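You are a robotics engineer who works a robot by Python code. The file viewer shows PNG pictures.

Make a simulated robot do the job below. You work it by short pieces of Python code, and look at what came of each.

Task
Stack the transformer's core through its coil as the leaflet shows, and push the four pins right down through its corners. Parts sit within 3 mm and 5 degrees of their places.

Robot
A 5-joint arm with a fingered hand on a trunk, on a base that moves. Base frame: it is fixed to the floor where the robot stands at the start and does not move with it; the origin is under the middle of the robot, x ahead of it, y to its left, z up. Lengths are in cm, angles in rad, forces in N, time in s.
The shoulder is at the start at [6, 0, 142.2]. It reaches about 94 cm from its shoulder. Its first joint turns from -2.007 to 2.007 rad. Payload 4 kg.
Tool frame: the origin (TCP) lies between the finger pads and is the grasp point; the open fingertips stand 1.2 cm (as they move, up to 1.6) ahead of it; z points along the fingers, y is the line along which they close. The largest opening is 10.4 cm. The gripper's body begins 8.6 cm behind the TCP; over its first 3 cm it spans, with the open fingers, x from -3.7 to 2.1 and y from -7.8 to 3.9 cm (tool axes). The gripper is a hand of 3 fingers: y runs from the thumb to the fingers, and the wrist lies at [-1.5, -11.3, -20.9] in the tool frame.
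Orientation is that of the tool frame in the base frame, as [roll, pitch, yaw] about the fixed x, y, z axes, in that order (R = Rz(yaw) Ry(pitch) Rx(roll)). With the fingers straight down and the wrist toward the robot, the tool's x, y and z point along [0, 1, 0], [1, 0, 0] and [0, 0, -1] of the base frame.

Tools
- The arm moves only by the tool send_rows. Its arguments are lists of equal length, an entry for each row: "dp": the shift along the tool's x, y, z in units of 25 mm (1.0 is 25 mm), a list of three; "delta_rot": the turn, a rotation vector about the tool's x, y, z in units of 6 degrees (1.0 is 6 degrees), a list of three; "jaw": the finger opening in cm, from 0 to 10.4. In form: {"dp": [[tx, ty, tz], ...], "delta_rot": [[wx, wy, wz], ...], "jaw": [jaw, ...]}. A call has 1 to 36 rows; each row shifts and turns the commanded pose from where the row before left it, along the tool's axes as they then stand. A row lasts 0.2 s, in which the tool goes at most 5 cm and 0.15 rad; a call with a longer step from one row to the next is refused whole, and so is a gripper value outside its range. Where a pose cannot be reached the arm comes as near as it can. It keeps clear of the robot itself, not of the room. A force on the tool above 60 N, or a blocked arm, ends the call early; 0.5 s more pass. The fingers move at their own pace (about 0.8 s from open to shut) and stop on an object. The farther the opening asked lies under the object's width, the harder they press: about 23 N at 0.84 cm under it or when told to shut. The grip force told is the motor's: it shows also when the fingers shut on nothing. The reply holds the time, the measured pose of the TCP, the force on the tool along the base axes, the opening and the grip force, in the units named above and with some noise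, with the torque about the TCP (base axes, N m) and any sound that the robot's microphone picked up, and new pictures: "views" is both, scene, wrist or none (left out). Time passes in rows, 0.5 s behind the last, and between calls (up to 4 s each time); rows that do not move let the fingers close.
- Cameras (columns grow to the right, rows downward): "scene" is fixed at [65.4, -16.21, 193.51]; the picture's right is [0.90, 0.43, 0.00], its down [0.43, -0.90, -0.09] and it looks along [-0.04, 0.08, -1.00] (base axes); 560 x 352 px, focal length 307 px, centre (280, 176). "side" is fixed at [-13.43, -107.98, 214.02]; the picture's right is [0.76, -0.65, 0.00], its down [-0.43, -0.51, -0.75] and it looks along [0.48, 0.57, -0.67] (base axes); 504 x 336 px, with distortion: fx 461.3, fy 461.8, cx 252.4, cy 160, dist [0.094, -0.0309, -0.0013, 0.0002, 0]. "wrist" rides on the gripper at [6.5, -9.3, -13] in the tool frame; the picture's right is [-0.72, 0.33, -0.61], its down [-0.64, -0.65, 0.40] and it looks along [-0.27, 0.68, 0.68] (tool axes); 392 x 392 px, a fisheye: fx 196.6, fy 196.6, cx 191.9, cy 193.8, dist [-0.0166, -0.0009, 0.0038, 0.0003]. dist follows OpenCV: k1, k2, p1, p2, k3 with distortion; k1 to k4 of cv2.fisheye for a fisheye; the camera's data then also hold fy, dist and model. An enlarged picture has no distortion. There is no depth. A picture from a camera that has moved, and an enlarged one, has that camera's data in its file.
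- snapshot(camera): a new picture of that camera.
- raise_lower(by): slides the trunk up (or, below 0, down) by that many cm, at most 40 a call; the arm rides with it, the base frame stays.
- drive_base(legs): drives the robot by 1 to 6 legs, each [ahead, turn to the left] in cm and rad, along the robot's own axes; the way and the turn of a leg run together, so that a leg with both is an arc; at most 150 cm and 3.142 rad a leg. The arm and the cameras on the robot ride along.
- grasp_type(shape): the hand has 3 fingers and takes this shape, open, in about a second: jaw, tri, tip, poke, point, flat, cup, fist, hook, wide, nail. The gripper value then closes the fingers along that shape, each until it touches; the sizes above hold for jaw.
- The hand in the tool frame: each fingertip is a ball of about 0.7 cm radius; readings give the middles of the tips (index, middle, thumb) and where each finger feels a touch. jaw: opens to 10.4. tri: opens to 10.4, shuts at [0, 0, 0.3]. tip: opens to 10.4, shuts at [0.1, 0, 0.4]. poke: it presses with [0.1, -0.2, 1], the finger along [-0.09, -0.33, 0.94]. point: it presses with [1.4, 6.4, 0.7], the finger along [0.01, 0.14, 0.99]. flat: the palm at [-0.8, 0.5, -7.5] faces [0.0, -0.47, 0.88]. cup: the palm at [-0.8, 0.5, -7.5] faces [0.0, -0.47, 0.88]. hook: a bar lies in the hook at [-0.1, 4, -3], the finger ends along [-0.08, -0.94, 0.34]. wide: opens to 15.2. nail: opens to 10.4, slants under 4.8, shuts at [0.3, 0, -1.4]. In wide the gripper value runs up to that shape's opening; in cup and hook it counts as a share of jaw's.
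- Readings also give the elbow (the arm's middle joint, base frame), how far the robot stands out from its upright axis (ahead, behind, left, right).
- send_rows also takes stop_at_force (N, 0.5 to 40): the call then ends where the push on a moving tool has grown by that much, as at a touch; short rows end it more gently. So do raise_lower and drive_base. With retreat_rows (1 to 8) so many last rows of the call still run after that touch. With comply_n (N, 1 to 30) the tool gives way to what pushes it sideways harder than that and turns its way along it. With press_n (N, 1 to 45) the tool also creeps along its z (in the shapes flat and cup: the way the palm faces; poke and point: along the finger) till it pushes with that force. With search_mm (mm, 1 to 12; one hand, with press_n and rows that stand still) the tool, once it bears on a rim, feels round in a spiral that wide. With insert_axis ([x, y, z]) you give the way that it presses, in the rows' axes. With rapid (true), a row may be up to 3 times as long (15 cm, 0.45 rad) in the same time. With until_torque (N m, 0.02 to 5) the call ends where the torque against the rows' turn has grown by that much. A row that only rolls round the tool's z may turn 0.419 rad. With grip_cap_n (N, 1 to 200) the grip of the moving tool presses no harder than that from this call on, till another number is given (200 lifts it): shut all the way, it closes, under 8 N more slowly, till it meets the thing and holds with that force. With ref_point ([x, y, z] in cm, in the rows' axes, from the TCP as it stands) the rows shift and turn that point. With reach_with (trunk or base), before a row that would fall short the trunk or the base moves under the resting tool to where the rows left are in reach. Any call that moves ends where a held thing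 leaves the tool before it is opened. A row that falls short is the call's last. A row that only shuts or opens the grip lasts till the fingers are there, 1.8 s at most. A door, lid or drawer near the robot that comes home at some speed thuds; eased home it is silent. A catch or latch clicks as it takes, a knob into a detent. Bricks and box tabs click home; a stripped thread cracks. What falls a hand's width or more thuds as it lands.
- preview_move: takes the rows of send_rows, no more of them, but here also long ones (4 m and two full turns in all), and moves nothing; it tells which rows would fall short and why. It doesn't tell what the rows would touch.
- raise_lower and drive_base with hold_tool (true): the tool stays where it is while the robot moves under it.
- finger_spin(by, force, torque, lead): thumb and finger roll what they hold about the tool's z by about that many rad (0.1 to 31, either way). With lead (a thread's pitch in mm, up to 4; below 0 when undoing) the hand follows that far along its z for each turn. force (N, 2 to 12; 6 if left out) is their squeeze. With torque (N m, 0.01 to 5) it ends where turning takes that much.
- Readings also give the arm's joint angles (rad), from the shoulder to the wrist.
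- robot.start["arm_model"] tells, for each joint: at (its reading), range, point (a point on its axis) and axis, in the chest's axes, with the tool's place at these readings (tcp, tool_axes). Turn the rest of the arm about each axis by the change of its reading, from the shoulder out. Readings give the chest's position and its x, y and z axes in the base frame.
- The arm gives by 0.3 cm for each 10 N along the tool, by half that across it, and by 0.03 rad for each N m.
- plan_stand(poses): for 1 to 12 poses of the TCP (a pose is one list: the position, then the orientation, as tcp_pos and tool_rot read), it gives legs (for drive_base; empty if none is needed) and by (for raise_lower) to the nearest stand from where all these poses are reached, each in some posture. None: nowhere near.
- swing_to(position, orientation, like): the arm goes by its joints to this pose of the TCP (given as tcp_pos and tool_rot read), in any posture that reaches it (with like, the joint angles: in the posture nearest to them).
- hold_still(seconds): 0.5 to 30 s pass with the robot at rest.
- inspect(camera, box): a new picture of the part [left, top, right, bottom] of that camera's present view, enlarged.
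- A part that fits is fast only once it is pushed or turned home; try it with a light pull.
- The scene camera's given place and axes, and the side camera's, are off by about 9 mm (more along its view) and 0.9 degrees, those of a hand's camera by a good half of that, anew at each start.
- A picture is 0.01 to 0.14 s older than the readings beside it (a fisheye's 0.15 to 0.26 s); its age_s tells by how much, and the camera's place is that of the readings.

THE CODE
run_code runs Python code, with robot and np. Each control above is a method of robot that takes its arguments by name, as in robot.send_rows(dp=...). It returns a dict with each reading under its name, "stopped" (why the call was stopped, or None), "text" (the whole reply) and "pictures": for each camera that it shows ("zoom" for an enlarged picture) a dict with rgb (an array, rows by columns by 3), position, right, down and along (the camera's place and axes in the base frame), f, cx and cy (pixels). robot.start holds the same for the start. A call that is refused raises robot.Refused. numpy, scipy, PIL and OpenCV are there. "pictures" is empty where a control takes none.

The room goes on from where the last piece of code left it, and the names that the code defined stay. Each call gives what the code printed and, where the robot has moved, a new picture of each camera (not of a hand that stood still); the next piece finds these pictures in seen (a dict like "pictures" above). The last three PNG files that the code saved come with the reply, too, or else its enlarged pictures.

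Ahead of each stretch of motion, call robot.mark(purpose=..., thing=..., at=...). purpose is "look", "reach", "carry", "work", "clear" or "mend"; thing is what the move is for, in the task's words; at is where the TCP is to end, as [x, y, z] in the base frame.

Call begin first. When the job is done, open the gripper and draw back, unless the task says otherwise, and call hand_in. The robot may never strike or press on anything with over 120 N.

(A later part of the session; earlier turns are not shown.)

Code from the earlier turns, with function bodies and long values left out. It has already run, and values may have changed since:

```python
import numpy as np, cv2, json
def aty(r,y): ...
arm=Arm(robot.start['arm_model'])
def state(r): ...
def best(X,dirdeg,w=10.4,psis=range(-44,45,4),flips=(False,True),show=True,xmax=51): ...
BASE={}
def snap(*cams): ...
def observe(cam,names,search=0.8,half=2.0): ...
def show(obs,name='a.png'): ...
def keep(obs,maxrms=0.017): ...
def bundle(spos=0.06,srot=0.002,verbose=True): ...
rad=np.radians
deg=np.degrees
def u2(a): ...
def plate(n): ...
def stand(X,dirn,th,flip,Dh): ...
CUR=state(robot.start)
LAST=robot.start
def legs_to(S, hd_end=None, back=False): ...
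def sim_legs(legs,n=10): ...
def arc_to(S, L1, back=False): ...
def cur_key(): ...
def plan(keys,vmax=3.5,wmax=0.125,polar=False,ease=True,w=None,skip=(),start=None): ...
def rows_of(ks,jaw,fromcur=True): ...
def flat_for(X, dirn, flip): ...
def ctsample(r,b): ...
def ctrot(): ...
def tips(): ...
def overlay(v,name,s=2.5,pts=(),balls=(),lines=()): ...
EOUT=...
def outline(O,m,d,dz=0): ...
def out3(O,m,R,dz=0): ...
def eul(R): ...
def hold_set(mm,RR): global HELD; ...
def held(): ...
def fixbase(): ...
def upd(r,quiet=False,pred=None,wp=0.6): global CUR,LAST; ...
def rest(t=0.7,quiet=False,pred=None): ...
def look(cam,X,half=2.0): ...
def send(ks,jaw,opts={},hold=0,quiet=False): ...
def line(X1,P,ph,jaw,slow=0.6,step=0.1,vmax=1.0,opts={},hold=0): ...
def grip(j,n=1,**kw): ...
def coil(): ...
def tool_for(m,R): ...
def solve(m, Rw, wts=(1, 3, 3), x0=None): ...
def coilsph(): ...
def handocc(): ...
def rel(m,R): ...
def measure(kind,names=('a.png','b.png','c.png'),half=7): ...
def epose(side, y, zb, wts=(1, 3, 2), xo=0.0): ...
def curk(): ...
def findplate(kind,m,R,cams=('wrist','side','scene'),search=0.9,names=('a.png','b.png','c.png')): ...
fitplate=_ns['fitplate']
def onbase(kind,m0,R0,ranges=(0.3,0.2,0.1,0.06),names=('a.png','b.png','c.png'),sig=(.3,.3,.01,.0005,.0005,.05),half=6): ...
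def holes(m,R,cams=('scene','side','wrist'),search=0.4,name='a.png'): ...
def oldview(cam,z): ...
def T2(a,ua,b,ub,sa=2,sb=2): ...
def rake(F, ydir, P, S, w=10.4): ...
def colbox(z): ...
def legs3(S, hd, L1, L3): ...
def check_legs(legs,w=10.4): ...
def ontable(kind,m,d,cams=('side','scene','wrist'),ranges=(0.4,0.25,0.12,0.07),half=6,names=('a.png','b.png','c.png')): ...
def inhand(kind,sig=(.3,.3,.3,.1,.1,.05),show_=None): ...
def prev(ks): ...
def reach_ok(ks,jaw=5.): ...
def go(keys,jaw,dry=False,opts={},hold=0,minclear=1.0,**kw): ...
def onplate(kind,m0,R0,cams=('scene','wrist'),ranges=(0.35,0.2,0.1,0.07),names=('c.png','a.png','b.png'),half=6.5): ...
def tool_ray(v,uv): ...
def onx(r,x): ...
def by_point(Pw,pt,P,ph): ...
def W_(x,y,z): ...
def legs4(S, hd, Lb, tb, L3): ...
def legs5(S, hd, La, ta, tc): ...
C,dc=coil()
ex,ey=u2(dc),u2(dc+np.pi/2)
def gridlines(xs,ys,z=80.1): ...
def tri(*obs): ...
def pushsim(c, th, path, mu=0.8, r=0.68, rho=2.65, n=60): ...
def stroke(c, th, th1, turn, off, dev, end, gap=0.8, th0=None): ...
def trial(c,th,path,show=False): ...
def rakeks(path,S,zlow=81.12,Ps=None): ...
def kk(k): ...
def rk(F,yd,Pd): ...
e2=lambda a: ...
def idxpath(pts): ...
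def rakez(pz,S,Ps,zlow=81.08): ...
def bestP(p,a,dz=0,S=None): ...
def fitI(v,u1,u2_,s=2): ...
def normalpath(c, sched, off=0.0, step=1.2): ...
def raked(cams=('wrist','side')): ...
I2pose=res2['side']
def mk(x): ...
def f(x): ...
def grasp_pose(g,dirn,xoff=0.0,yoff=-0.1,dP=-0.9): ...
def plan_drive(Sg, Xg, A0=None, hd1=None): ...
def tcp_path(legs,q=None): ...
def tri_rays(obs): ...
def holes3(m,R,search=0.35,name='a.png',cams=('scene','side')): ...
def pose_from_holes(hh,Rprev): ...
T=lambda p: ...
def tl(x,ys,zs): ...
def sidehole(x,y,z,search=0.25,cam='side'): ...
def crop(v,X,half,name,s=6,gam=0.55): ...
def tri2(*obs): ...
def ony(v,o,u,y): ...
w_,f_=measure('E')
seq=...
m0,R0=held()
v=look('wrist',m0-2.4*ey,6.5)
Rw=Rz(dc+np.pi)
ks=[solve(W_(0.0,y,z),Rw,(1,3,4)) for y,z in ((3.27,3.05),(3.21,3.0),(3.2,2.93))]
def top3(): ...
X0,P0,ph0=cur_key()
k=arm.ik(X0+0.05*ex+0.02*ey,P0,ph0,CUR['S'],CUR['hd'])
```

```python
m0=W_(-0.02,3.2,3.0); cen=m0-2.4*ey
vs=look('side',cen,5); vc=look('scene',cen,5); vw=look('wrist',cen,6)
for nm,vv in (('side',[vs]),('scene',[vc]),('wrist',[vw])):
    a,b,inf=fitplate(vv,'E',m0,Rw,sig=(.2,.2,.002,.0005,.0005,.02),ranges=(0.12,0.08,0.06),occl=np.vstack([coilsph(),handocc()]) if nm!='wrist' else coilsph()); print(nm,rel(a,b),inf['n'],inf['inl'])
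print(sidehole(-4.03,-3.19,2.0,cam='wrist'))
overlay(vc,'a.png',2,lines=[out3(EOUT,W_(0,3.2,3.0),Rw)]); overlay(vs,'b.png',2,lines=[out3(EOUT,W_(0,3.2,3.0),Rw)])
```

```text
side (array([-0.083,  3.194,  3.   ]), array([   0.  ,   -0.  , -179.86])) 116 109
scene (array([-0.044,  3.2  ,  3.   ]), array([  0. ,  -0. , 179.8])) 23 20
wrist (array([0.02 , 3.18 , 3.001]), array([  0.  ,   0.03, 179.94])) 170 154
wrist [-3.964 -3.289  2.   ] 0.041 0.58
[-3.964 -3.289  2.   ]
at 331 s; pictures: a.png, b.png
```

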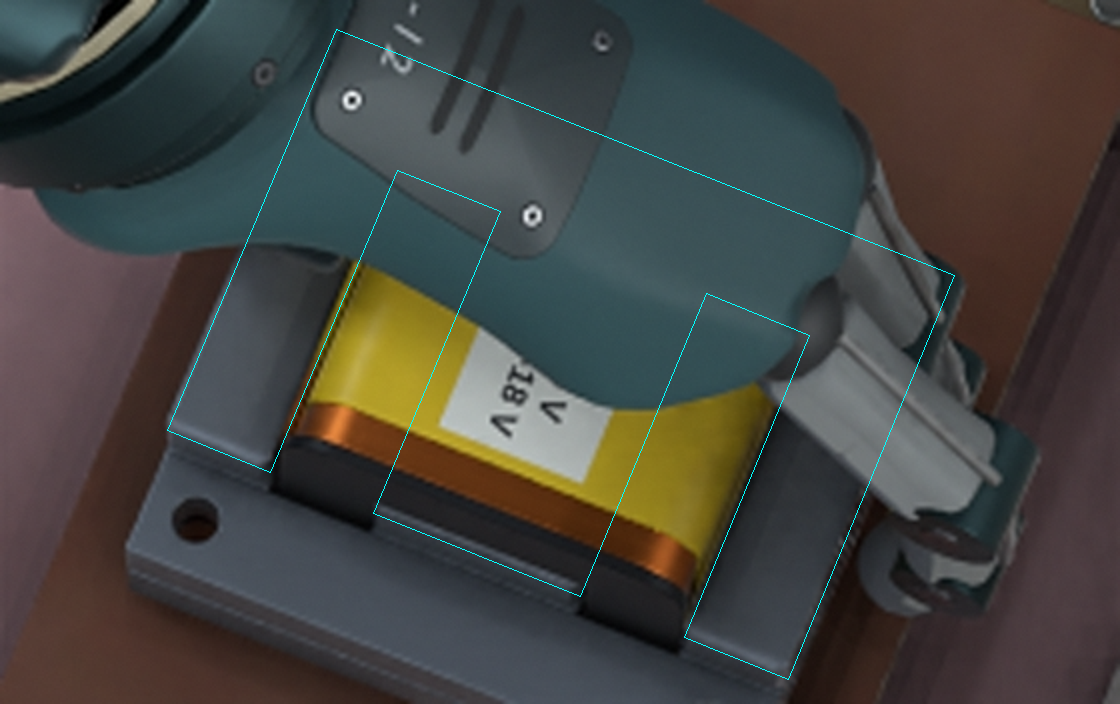

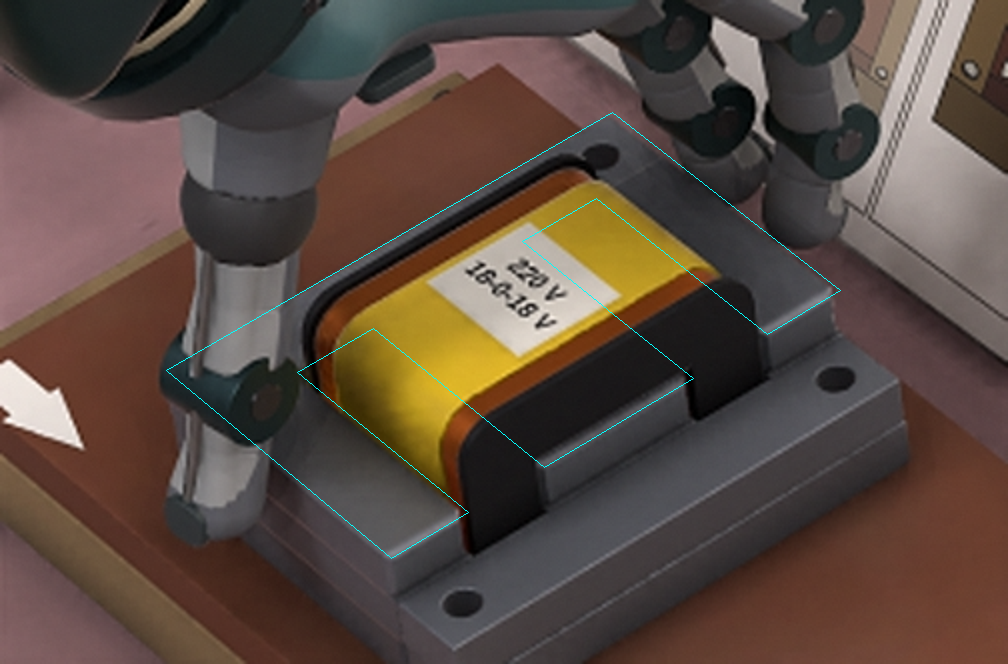

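```python
X0,P0,ph0=cur_key()
robot.mark(purpose='work',thing='E plate for layer 3',at=[float(x) for x in X0+0.38*ex])
ks=[arm.ik(X0+d*ex,P0,ph0,CUR['S'],CUR['hd']) for d in (0.2,0.31,0.37)]
r=send([curk()]+ks,10.4,hold=1)
def e3fit():
    snap('side','scene'); vs=look('side',cen,5); vc=look('scene',cen,5)
    for nm,vv in (('side',[vs]),('scene',[vc])):
        a,b,inf=fitplate(vv,'E',m0,Rw,sig=(.2,.2,.002,.0005,.0005,.02),ranges=(0.12,0.08,0.06),occl=np.vstack([coilsph(),handocc()])); print(nm,rel(a,b),inf['n'],inf['inl'])
e3fit()
```

```text
t 332.4 X [54.98 16.32 86.34] A,P,ph [ 4.36 51.87  1.26] F [-0.6, 0.2, 0.3] open 9.68 grip 0.1 S [ -2.4  10.3 121.3] hd 92.0 stop None
    {'touch': [None, None, [0.08, -5.21, 0.1]]}
   miss [-0.03  0.05  0.01] [ 0.   -0.   -0.01]
side (array([-0.085,  3.191,  3.   ]), array([   0.  ,    0.  , -179.84])) 119 112
scene (array([-0.033,  3.2  ,  3.   ]), array([  0.  ,  -0.  , 179.68])) 22 19
at 333 s; pictures: scene, wrist, side, 1098_zoom.png, 1099_zoom.png
```

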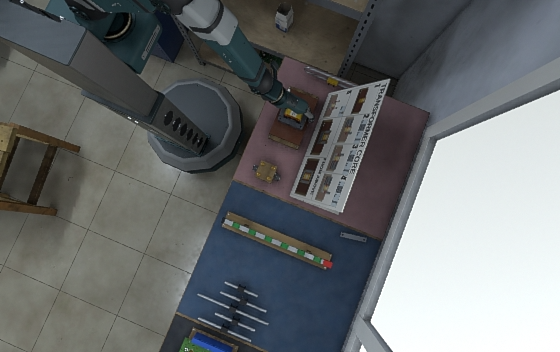

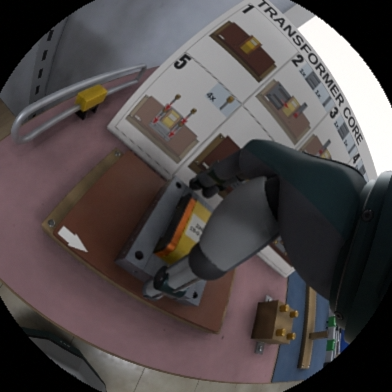

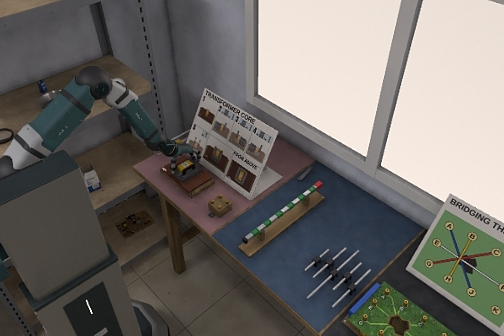

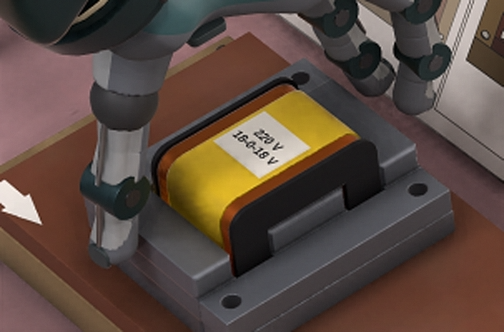

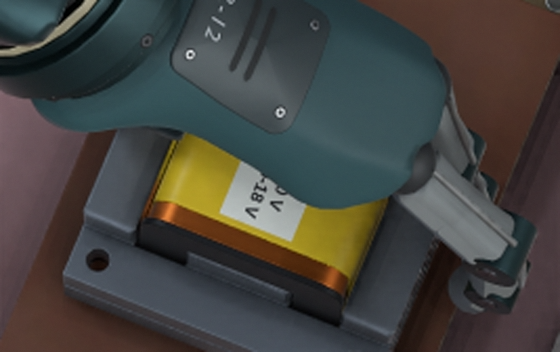

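```python
X0,P0,ph0=cur_key()
r=send([curk(),arm.ik(X0+0.085*ex,P0,ph0,CUR['S'],CUR['hd'])],10.4,hold=1)
e3fit()
```

```text
t 333.8 X [55.06 16.33 86.34] A,P,ph [ 4.37 51.87  1.27] F [-1.9, -0.2, -1.1] open 9.4 grip 0.0 S [ -2.4  10.3 121.3] hd 92.0 stop None
    {'touch': [None, None, [0.05, -5.14, 0.05]]}
   miss [-0.07  0.07 -0.02] [ 0.01 -0.   -0.01]
side (array([0.06 , 3.203, 3.   ]), array([  -0.  ,    0.  , -179.98])) 126 116
scene (array([-0.059,  3.199,  3.   ]), array([  -0.  ,    0.  , -178.21])) 23 18
at 334 s; pictures: scene, wrist, side, 1105_zoom.png, 1106_zoom.png
```

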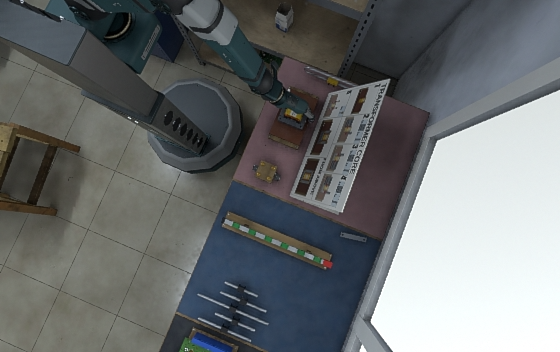

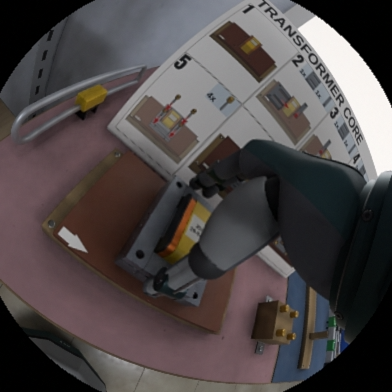

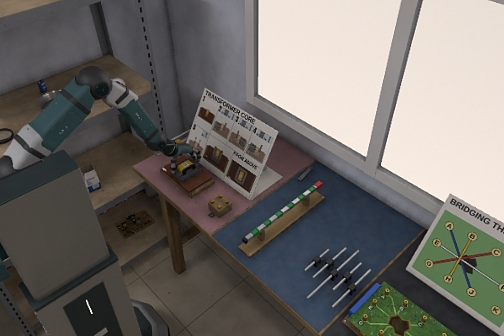

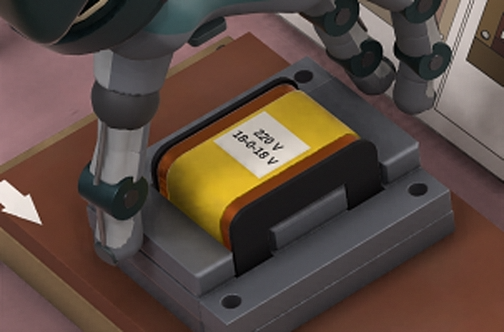

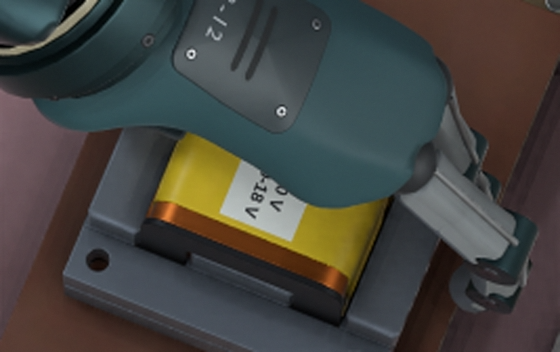

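```python
X0,P0,ph0=cur_key(); S=CUR['S']; cI2,tI2=I2pose
for Ap in (15,18,21):
    P,ph,psi=arm.flat(np.arcsin(np.tan(rad(Ap)-tI2)*0.602/0.799)); k0=arm.ik(cI2+[0,0,.1],P,ph,np.array([20,-40,S[2]]),rad(100))
    Wp=cI2+arm.R(rad(Ap),P,ph)@arm.w; Sp=Wp-63.5*u2(rad(Ap)); Sp[2]=S[2]
    print(Ap,Sp.round(1),[(clear(arm.ik(cI2+[dx,dy,dz],P,ph,Sp,rad(100)),10.4)) for dx,dy,dz in ((0,0,.1),(0,0,1.7),(-3,-3,4),(-8,-5,6))],round(arm.ik(cI2,P,ph,Sp,rad(100))['D'],1))
```

```text
15 [ 21.4 -36.4 121.3] [(0.7, 'leaflet'), (-0.0, 'leaflet'), (0.5, 'leaflet'), (3.1, 'leaflet')] 66.4
18 [ 22.5 -40.4 121.3] [(0.9, 'leaflet'), (0.3, 'leaflet'), (1.1, 'leaflet'), (3.7, 'leaflet')] 66.4
21 [ 23.8 -44.3 121.3] [(1.3, 'leaflet'), (0.8, 'leaflet'), (1.8, 'leaflet'), (4.2, 'rail')] 66.5
at 334 s; pictures: none, as the robot has not moved
```

```python
Sp=np.array([21.5,-37.1,S[2]]); hdp=rad(100)
legs=legs3(Sp,hdp,-16,-18); print(legs)
A_rel=rad(13)-hdp
Xe=S+49*u2(CUR['hd']+A_rel); Xe[2]=92.5
keys=[(X0-0.22*ex+[0,0,0.4],P0,ph0),(X0-0.25*ex+[0,0,2.6],P0,ph0),(Xe,rad(52.4),rad(3.3))]
ks,info=plan(keys,vmax=2.5,w=10.4,skip=('core','coil')); print(info)
q=CUR['q']; CUR['q']=ks[-1]['q']; ck=check_legs(legs); print(ck); print(tcp_path(legs).round(1)); CUR['q']=q
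print('right leg',min(np.hypot(B[0]-54.6,B[1]+59.5) for B,h in sim_legs(legs)))
assert info['ok'] and info['clear'][0]>2
robot.mark(purpose='clear',thing='E plate for layer 3',at=[float(x) for x in Xe])
r=send(ks,10.4)
snap('scene','side')
hh=holes3(W_(0,3.2,3.0),Rz(dc),name='c.png',cams=('scene','side','wrist')); hE=holes3(W_(0,-3.2,2.0),Rz(dc),name=None)
v=look('side',W_(0,0,2),6); overlay(v,'a.png',2); v=look('wrist',W_(0,2,2),6); overlay(v,'b.png',2.5)
```

```text
[[-16.0, 0.614818230449668], [-20.306959263422208, 0.0], [-18.0, -0.475391948077438]]
{'n': 7, 'ok': True, 'clear': (3.2, 'plate'), 'zmin': np.float64(86.34), 'Dmax': np.float64(48.1), 'q': array([ 1.55,  0.65,  0.  ,  2.2 ,  0.  , -0.36,  0.06])}
{'arm': (1.3, 'leaflet'), 'shelf': 10.8, 'col': 6.4, 'leg': 28.1, 'S': array([ 21.5 , -37.1 , 121.29]), 'hd': 100.0, 'tcp': array([ 69.2, -26.1,  92.5])}
[[ 45.1  17.3  92.5]
 [ 43.5  19.8  92.5]
 [ 41.5  22.1  92.5]
 [ 39.3  24.2  92.5]
 [ 36.9  25.9  92.5]
 [ 39.3  22.7  92.5]
 [ 41.8  19.4  92.5]
 [ 44.3  16.2  92.5]
 [ 46.7  13.   92.5]
 [ 49.2   9.7  92.5]
 [ 54.5   3.4  92.5]
 [ 59.2  -3.4  92.5]
 [ 63.3 -10.6  92.5]
 [ 66.6 -18.2  92.5]
 [ 69.3 -26.1  92.5]]
right leg 36.04816622229869
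t 335.9 X [46.41 14.6  92.53] A,P,ph [ 2.98 52.36  3.23] F [0.5, -0.4, 0.3] open 10.35 grip 0.0 S [ -2.4  10.3 121.3] hd 92.0 stop None
   miss [-0.05 -0.06  0.16] [-0.04 -0.04  0.03]
   -4 scene [-4.454  3.538  3.   ] rms 0.077 con 0.11
   -4 side [-3.938  3.222  3.   ] rms 0.007 con 0.49
-4 tri [-4.23   3.223  3.287] 0.277
   4 scene [4.069 3.213 3.   ] rms 0.005 con 0.62
   4 side [4.069 3.207 3.   ] rms 0.007 con 0.48
4 tri [4.07  3.212 2.997] 0.002
   -4 scene [-4.028 -3.192  2.   ] rms 0.006 con 0.49
   -4 side [-4.032 -3.186  2.   ] rms 0.007 con 0.41
-4 tri [-4.031 -3.189  2.001] 0.003
   4 scene [ 3.97  -3.199  2.   ] rms 0.006 con 0.5
   4 side [ 3.967 -3.194  2.   ] rms 0.006 con 0.44
4 tri [ 3.968 -3.197  2.001] 0.003
at 336 s; pictures: scene, wrist, side, c.png, a.png, b.png
```

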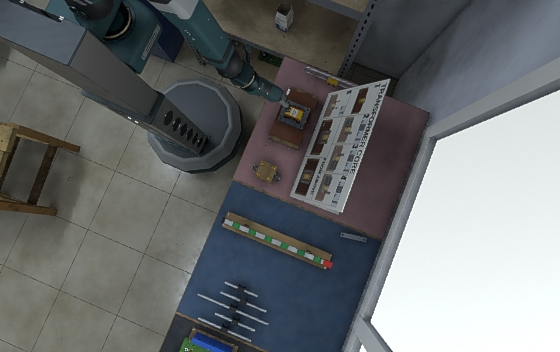

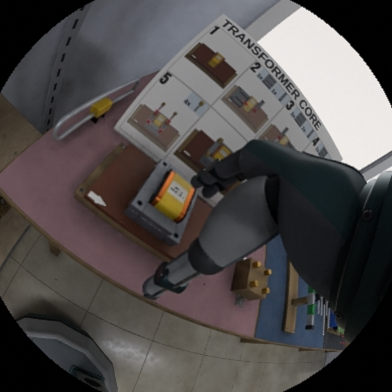

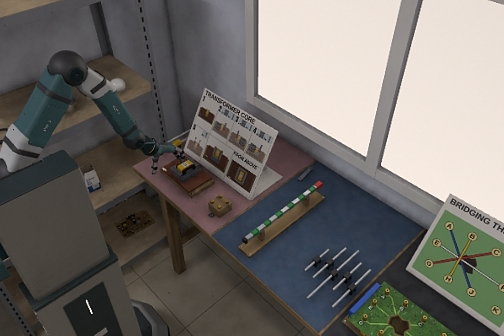

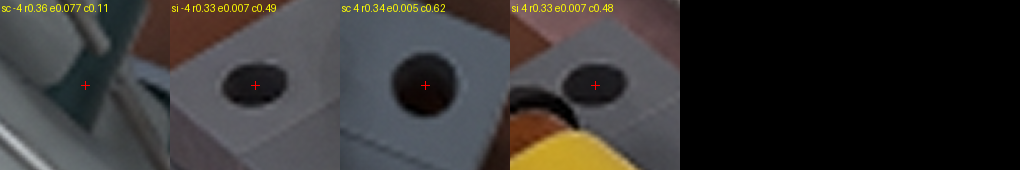

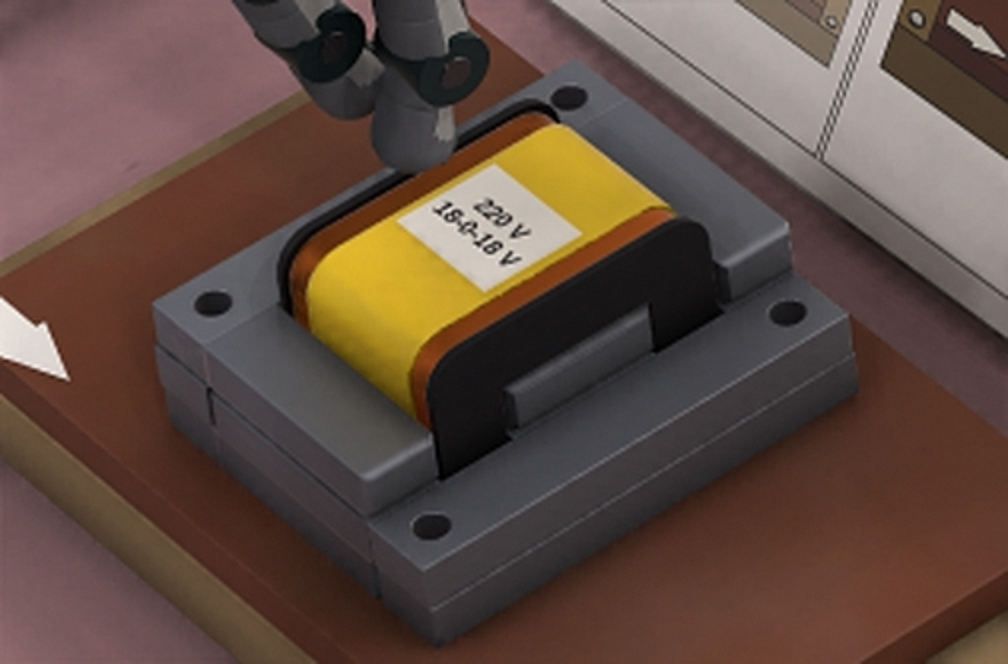

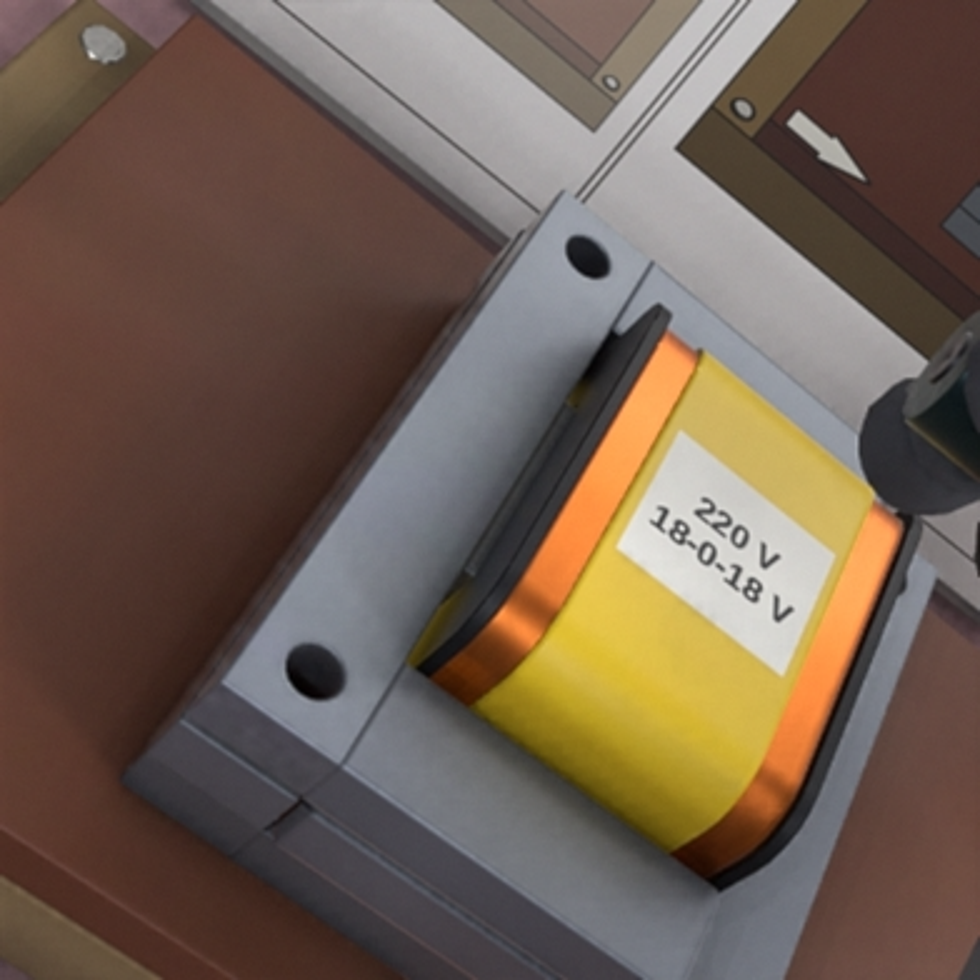

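```python
import inspect as _i
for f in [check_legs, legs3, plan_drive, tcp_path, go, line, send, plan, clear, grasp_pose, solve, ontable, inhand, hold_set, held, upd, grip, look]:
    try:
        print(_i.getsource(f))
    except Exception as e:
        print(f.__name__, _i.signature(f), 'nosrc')
print(CUR)
```

```text
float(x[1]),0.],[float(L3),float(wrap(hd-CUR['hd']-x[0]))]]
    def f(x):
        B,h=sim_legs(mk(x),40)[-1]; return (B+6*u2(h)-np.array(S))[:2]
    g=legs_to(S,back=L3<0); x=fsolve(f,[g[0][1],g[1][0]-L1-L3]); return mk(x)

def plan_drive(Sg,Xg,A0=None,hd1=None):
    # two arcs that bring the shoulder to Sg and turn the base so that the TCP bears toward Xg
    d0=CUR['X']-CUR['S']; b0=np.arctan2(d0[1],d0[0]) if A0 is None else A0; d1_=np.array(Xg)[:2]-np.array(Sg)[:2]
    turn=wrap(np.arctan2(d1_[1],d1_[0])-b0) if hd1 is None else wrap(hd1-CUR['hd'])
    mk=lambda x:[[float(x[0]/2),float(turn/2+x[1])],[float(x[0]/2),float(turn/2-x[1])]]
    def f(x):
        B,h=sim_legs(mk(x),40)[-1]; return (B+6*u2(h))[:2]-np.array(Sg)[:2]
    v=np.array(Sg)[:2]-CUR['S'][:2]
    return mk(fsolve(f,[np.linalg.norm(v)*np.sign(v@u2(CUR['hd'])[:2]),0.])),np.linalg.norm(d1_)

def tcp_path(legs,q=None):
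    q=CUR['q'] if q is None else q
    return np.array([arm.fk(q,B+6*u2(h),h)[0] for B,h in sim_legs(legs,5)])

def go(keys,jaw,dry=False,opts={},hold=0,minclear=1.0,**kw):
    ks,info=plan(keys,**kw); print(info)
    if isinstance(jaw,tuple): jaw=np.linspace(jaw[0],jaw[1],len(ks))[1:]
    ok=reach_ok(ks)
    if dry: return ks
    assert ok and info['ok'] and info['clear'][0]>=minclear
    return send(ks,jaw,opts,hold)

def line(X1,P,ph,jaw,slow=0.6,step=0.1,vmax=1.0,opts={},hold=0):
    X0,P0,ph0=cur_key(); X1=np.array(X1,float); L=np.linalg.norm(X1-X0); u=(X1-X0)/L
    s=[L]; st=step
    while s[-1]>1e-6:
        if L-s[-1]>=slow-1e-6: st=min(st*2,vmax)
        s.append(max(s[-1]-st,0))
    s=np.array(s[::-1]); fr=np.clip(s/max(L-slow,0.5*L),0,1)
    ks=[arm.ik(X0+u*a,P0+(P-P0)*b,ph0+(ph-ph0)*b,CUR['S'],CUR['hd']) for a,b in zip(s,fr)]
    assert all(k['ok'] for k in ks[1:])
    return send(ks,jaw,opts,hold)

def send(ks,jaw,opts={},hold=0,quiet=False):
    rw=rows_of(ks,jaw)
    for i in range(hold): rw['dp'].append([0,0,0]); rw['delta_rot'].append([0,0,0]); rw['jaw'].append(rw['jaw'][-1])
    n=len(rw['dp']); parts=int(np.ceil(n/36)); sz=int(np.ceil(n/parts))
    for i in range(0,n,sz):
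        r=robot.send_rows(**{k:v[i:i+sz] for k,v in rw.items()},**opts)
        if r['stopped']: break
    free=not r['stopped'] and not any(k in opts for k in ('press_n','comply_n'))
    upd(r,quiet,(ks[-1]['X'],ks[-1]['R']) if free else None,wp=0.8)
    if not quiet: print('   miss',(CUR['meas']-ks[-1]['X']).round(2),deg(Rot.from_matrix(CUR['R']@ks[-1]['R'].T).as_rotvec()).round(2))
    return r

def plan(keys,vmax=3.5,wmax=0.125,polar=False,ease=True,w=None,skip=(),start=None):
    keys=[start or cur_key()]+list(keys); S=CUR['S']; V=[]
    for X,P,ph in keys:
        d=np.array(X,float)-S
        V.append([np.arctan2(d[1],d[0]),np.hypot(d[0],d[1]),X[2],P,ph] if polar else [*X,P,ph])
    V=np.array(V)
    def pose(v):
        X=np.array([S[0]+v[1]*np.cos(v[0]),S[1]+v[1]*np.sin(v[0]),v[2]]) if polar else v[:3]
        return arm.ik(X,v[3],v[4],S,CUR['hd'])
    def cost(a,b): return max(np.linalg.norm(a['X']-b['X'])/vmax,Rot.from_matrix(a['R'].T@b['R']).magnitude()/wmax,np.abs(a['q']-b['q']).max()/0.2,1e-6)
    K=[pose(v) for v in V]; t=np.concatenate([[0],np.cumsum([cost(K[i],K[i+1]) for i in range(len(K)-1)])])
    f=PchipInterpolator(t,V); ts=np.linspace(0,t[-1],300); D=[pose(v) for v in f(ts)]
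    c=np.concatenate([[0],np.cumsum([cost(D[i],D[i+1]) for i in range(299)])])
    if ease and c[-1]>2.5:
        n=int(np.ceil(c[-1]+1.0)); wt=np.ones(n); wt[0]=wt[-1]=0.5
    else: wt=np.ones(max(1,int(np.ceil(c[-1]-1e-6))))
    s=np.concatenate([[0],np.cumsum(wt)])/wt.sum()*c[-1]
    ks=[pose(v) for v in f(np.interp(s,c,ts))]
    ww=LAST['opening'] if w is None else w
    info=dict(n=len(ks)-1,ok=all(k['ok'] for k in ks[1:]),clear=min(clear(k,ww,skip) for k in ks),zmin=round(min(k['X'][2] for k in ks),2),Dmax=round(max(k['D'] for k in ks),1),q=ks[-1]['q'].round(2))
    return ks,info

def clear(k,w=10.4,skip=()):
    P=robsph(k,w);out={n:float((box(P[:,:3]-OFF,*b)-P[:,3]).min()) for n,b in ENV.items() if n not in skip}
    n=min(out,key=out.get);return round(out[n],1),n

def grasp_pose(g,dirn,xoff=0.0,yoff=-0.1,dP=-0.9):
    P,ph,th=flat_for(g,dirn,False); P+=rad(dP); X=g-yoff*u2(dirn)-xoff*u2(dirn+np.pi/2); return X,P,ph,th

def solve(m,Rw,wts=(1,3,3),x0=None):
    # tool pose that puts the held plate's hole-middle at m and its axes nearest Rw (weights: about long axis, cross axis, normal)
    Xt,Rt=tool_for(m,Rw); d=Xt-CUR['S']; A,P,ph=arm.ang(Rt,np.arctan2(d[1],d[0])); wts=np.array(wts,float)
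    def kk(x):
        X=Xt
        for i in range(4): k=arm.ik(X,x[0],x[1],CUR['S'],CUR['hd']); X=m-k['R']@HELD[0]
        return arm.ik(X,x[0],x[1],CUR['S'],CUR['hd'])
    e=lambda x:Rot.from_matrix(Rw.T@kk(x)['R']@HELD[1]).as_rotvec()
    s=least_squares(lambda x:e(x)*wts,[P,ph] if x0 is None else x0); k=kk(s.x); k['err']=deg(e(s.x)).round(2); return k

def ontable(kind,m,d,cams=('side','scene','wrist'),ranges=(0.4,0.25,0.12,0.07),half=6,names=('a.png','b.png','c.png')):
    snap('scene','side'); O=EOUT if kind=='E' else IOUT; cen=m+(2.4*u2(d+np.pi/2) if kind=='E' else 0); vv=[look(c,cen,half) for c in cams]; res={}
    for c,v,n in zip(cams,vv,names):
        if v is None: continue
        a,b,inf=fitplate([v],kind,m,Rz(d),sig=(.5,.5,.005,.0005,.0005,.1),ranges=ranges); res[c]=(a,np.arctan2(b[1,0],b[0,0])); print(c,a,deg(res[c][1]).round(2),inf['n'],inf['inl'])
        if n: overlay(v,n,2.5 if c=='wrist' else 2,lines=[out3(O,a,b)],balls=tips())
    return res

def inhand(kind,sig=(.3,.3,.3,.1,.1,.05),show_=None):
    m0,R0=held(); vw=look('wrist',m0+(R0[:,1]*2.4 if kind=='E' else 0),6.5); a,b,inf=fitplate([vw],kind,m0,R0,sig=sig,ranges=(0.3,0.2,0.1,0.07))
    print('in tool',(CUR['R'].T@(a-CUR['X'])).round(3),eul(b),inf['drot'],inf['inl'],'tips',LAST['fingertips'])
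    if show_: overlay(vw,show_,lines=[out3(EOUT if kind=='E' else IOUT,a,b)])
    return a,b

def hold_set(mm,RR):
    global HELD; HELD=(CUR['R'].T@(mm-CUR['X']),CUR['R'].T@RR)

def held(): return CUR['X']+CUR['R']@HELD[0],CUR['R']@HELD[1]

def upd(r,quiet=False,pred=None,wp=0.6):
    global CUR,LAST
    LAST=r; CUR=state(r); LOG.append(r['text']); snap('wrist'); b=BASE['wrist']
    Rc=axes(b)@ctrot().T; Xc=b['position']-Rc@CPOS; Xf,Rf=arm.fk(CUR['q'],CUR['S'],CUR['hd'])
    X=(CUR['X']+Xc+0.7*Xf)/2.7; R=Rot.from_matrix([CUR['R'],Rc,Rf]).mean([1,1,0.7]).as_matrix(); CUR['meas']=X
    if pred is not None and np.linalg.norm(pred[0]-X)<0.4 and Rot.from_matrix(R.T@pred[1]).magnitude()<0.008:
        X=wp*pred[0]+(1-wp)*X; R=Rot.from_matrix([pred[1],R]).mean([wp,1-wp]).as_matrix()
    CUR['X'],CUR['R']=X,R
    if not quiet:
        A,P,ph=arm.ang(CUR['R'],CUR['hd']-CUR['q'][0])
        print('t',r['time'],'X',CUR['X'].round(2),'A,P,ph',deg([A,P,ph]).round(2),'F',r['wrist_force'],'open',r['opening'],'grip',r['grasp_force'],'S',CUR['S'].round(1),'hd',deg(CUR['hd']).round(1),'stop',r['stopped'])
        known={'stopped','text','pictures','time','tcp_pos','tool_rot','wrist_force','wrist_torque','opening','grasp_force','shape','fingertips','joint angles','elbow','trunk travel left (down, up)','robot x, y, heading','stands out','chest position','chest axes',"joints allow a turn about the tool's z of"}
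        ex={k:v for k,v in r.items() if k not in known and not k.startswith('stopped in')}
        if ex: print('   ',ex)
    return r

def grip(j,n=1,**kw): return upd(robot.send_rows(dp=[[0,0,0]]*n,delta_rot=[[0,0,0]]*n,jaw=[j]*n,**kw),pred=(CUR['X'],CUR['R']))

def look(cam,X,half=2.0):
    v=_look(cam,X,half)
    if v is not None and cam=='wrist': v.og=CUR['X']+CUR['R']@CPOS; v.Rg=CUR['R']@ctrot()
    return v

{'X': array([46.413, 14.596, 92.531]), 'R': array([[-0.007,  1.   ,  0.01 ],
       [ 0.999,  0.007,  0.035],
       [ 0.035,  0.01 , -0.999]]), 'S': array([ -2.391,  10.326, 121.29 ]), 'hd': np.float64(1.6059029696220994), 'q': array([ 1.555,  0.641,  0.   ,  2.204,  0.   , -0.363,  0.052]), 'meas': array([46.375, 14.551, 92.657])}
at 336 s; pictures: none, as the robot has not moved
```

```python
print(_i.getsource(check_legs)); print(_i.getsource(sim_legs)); print(ENV, OFF)
Sp=np.array([21.5,-37.1]); hdp=rad(100)
for L1,L3 in [(-16,-18),(-20,-14),(-24,-12),(-12,-22),(-22,-22),(-28,-8)]:
    legs=legs3(Sp,hdp,L1,L3); print(L1,L3,np.round(legs,3).tolist()); print(check_legs(legs,10.4)); print(tcp_path(legs).round(1)[:,:2].tolist())
```

```text
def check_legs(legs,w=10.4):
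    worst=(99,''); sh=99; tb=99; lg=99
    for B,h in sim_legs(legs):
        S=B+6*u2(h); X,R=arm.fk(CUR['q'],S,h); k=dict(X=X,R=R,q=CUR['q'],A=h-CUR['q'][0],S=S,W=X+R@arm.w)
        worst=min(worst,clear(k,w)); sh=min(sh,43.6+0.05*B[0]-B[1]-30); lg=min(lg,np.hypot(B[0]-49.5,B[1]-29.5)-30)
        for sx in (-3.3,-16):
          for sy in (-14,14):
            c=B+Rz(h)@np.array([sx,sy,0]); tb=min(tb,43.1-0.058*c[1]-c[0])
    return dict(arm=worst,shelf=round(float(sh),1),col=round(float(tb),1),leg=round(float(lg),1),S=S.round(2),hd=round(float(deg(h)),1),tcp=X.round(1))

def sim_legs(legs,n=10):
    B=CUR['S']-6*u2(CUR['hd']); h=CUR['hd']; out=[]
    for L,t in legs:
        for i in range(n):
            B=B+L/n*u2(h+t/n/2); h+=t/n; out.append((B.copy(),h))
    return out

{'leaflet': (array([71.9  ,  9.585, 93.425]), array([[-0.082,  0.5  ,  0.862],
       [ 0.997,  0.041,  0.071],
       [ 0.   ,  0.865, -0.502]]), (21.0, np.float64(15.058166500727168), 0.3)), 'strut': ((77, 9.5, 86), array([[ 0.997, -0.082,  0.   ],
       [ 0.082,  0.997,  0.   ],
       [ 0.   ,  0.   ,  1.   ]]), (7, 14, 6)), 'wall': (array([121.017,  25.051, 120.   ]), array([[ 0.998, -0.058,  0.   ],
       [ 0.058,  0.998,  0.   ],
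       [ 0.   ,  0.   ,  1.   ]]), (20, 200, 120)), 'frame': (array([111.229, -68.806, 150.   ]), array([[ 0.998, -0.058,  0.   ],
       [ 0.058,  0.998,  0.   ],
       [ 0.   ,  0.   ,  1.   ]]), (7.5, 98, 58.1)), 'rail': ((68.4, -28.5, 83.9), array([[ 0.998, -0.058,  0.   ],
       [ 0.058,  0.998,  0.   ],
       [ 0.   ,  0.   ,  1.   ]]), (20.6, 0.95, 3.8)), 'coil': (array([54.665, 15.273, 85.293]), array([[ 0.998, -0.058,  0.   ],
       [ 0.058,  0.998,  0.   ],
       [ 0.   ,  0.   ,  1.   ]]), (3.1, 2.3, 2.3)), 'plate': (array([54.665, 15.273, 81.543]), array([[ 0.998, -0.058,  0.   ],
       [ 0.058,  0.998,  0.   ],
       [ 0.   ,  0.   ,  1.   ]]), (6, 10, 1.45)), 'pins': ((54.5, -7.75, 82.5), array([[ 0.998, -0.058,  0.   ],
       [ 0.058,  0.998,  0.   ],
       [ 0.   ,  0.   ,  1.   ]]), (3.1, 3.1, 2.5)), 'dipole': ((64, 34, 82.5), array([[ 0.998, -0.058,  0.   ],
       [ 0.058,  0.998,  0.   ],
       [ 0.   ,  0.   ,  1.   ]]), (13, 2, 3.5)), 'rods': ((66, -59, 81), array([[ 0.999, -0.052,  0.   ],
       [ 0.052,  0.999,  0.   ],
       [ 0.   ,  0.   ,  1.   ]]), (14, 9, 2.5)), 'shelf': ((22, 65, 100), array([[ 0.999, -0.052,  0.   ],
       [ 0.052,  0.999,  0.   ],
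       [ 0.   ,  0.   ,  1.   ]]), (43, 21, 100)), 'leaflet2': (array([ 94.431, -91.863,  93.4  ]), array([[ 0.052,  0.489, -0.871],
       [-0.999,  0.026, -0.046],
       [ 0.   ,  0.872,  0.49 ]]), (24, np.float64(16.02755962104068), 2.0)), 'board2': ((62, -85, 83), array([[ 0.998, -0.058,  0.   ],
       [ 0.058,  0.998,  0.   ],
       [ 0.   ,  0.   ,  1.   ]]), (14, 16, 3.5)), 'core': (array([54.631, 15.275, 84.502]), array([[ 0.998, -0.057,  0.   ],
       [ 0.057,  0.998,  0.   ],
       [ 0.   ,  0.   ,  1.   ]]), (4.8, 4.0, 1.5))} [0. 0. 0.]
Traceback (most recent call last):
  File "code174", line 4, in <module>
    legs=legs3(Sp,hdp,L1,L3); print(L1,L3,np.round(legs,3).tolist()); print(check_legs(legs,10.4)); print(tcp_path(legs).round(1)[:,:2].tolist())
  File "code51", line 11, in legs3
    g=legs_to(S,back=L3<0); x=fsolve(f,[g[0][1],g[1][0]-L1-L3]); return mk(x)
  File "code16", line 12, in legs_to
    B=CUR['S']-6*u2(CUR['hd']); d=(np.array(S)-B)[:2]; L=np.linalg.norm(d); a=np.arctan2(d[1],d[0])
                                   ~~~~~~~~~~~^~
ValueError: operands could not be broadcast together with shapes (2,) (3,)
at 336 s; pictures: none, as the robot has not moved
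```

```python
Sp=np.array([21.5,-37.1,CUR['S'][2]]); hdp=rad(100)
for L1,L3 in [(-16,-18),(-20,-14),(-24,-12),(-12,-22),(-22,-22),(-28,-8)]:
    legs=legs3(Sp,hdp,L1,L3); print(L1,L3,np.round(legs,3).tolist()); print(check_legs(legs,10.4)); print(tcp_path(legs).round(1)[:,:2].tolist())
snap('scene','side')
from PIL import Image
Image.fromarray(BASE['scene']['rgb']).resize((1120,704)).save('a.png'); Image.fromarray(BASE['side']['rgb']).resize((1008,672)).save('b.png')
```

```text
-16 -18 [[-16.0, 0.615], [-20.307, 0.0], [-18.0, -0.475]]
{'arm': (1.5, 'leaflet'), 'shelf': 10.8, 'col': 6.4, 'leg': 28.1, 'S': array([ 21.5 , -37.1 , 121.29]), 'hd': 100.0, 'tcp': array([ 69.2, -26.2,  92.7])}
[[45.1, 17.2], [43.5, 19.7], [41.5, 22.0], [39.3, 24.1], [36.9, 25.8], [39.4, 22.6], [41.8, 19.4], [44.3, 16.1], [46.7, 12.9], [49.2, 9.7], [54.5, 3.3], [59.3, -3.5], [63.3, -10.7], [66.6, -18.3], [69.2, -26.2]]
-20 -14 [[-20.0, 0.622], [-20.384, 0.0], [-14.0, -0.482]]
{'arm': (2.0, 'leaflet'), 'shelf': 11.2, 'col': 5.9, 'leg': 28.3, 'S': array([ 21.5 , -37.1 , 121.29]), 'hd': 100.0, 'tcp': array([ 69.2, -26.2,  92.7])}
[[45.1, 16.5], [43.7, 18.3], [42.0, 19.9], [40.1, 21.2], [38.0, 22.4], [40.5, 19.1], [43.0, 15.9], [45.5, 12.7], [48.0, 9.5], [50.5, 6.2], [55.5, 0.5], [59.9, -5.6], [63.6, -12.2], [66.8, -19.0], [69.2, -26.2]]
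-24 -12 [[-24.0, 0.642], [-18.498, 0.0], [-12.0, -0.503]]
{'arm': (2.2, 'leaflet'), 'shelf': 11.6, 'col': 5.6, 'leg': 28.4, 'S': array([ 21.5 , -37.1 , 121.29]), 'hd': 100.0, 'tcp': array([ 69.2, -26.2,  92.7])}
[[45.2, 15.9], [43.8, 17.1], [42.2, 18.1], [40.6, 18.9], [38.8, 19.4], [41.2, 16.6], [43.5, 13.7], [45.8, 10.8], [48.1, 7.9], [50.4, 5.0], [55.4, -0.4], [59.8, -6.3], [63.6, -12.6], [66.8, -19.3], [69.2, -26.2]]
-12 -22 [[-12.0, 0.608], [-20.23, 0.0], [-22.0, -0.468]]
{'arm': (1.2, 'leaflet'), 'shelf': 10.4, 'col': 6.6, 'leg': 27.9, 'S': array([ 21.5 , -37.1 , 121.29]), 'hd': 100.0, 'tcp': array([ 69.2, -26.2,  92.7])}
[[45.0, 17.9], [43.3, 21.2], [41.1, 24.2], [38.6, 26.9], [35.8, 29.3], [38.2, 26.0], [40.7, 22.8], [43.1, 19.6], [45.5, 16.3], [47.9, 13.1], [53.6, 6.1], [58.7, -1.4], [62.9, -9.3], [66.5, -17.6], [69.2, -26.2]]
-22 -22 [[-22.0, 0.7], [-10.583, 0.0], [-22.0, -0.56]]
{'arm': (1.8, 'leaflet'), 'shelf': 11.4, 'col': 6.4, 'leg': 28.3, 'S': array([ 21.5 , -37.11, 121.29]), 'hd': 100.0, 'tcp': array([ 69.2, -26.2,  92.7])}
[[45.0, 16.8], [43.2, 18.9], [41.2, 20.7], [39.0, 22.2], [36.5, 23.4], [37.9, 21.8], [39.4, 20.3], [40.8, 18.7], [42.2, 17.1], [43.6, 15.5], [50.6, 8.5], [56.7, 0.6], [61.8, -7.8], [66.1, -16.8], [69.2, -26.2]]
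-28 -8 [[-28.0, 0.649], [-18.576, 0.0], [-8.0, -0.51]]
{'arm': (2.1, 'leaflet'), 'shelf': 12.0, 'col': 4.9, 'leg': 28.6, 'S': array([ 21.5 , -37.1 , 121.29]), 'hd': 100.0, 'tcp': array([ 69.2, -26.2,  92.7])}
[[45.2, 15.1], [44.0, 15.6], [42.7, 15.9], [41.4, 16.1], [40.0, 16.0], [42.4, 13.2], [44.7, 10.3], [47.1, 7.4], [49.4, 4.5], [51.8, 1.6], [56.4, -3.2], [60.5, -8.4], [64.0, -14.0], [66.9, -20.0], [69.2, -26.2]]
at 336 s; pictures: a.png, b.png
```

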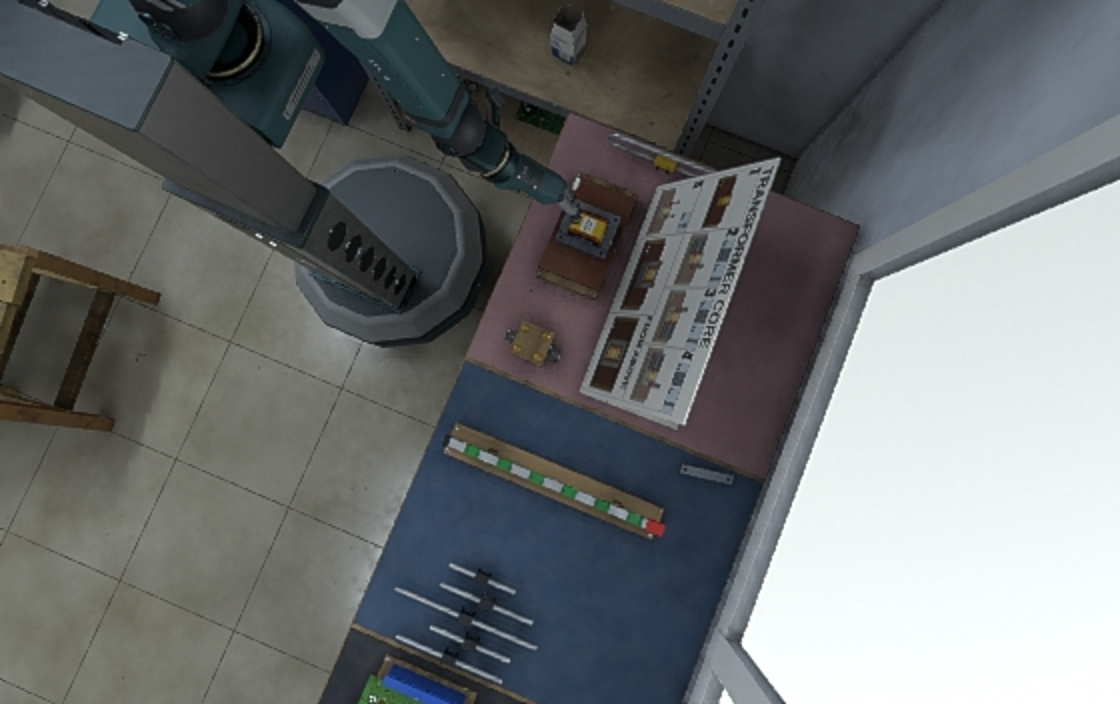

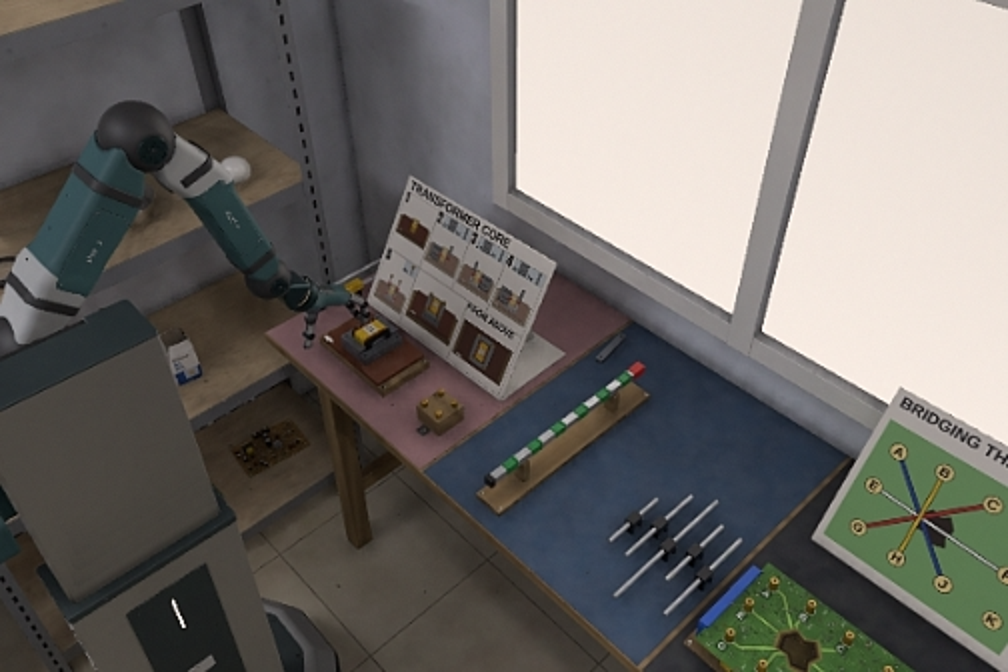

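```python
X,P,ph=cur_key(); d=(X-CUR['S']); d[2]=0; d/=np.linalg.norm(d)
Xn=X-3.2*d+np.array([0,0,0.8])
k=arm.ik(Xn,P,ph,CUR['S'],CUR['hd']); print(k['ok'],k['q'].round(2))
legs=legs3(Sp,hdp,-22,-13); print(np.round(legs,3).tolist())
q0=CUR['q'].copy(); CUR['q']=k['q']; print(check_legs(legs,10.4)); CUR['q']=q0
# pick check from the planned stand
c=np.array([93.31,-15.40,80.8]); 
S0,h0=CUR['S'].copy(),CUR['hd']; CUR['S']=Sp.copy(); CUR['hd']=hdp
G,Pg,phg,th=grasp_pose(c,rad(12.9),xoff=0.03,yoff=0,dP=-0.5); kg=arm.ik(G,Pg,phg,Sp,hdp); print(G,deg([Pg,phg,th]),kg['ok'],kg['q'].round(2),clear(kg,10.4),clear(kg,10.4,('leaflet',)))
CUR['S'],CUR['hd']=S0,h0
```

```text
True [ 1.56  0.58  0.    2.31  0.   -0.41  0.06]
[[-22.0, 0.632], [-19.441, 0.0], [-13.0, -0.492]]
{'arm': (5.0, 'leaflet'), 'shelf': 11.4, 'col': 5.8, 'leg': 28.3, 'S': array([ 21.5 , -37.1 , 121.29]), 'hd': 100.0, 'tcp': array([ 66.1, -26.8,  93.3])}
[ 93.317 -15.429  80.8  ] [52.455  3.259  1.967] True [1.48 1.44 0.   0.84 0.   0.2  0.06] (0.9, 'leaflet') (2.1, 'wall')
at 336 s; pictures: none, as the robot has not moved
```

```python
robot.mark(purpose='reach',thing='last I plate',at=[93.3,-15.4,80.8])
go([(Xn,P,ph)],10.4)
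legs=legs3(Sp,hdp,-22,-13); print(check_legs(legs,10.4))
r=robot.drive_base(legs=legs); upd(r); print(r['text'][:300])
```

```text
{'n': 1, 'ok': True, 'clear': (4.9, 'coil'), 'zmin': np.float64(92.53), 'Dmax': np.float64(38.2), 'q': array([ 1.56,  0.58,  0.  ,  2.31,  0.  , -0.41,  0.06])}
t 336.5 X [43.23 14.32 93.34] A,P,ph [ 2.85 52.34  3.18] F [0.8, 0.4, 0.1] open 10.35 grip 0.1 S [ -2.4  10.3 121.3] hd 92.0 stop None
   miss [0.02 0.03 0.03] [-0.03 -0.02  0.04]
{'arm': (5.0, 'leaflet'), 'shelf': 11.4, 'col': 5.8, 'leg': 28.3, 'S': array([ 21.5 , -37.1 , 121.29]), 'hd': 100.0, 'tcp': array([ 66.2, -26.9,  93.4])}
t 341.4 X [ 66.05 -27.79  93.28] A,P,ph [10.21 52.44  3.33] F [0.2, -0.4, 0.0] open 10.35 grip 0.0 S [ 21.1 -37.7 121.2] hd 99.5 stop None
time: 341.4
tcp_pos: [66.04, -27.82, 93.36]
tool_rot: [3.133, -0.034, 1.704]
wrist_force: [0.2, -0.4, 0.0]
wrist_torque: [-0.01, -0.03, -0.01]
opening: 10.35
grasp_force: 0.0
shape: jaw
fingertips: [[0.65, 5.82, 0.33], [-1.17, 5.87, 0.4], [-0.02, -5.94, 0.25]]
joint angles: [1.559, 0.583, 0.0, 2.307
at 341 s; pictures: scene, wrist, side
```

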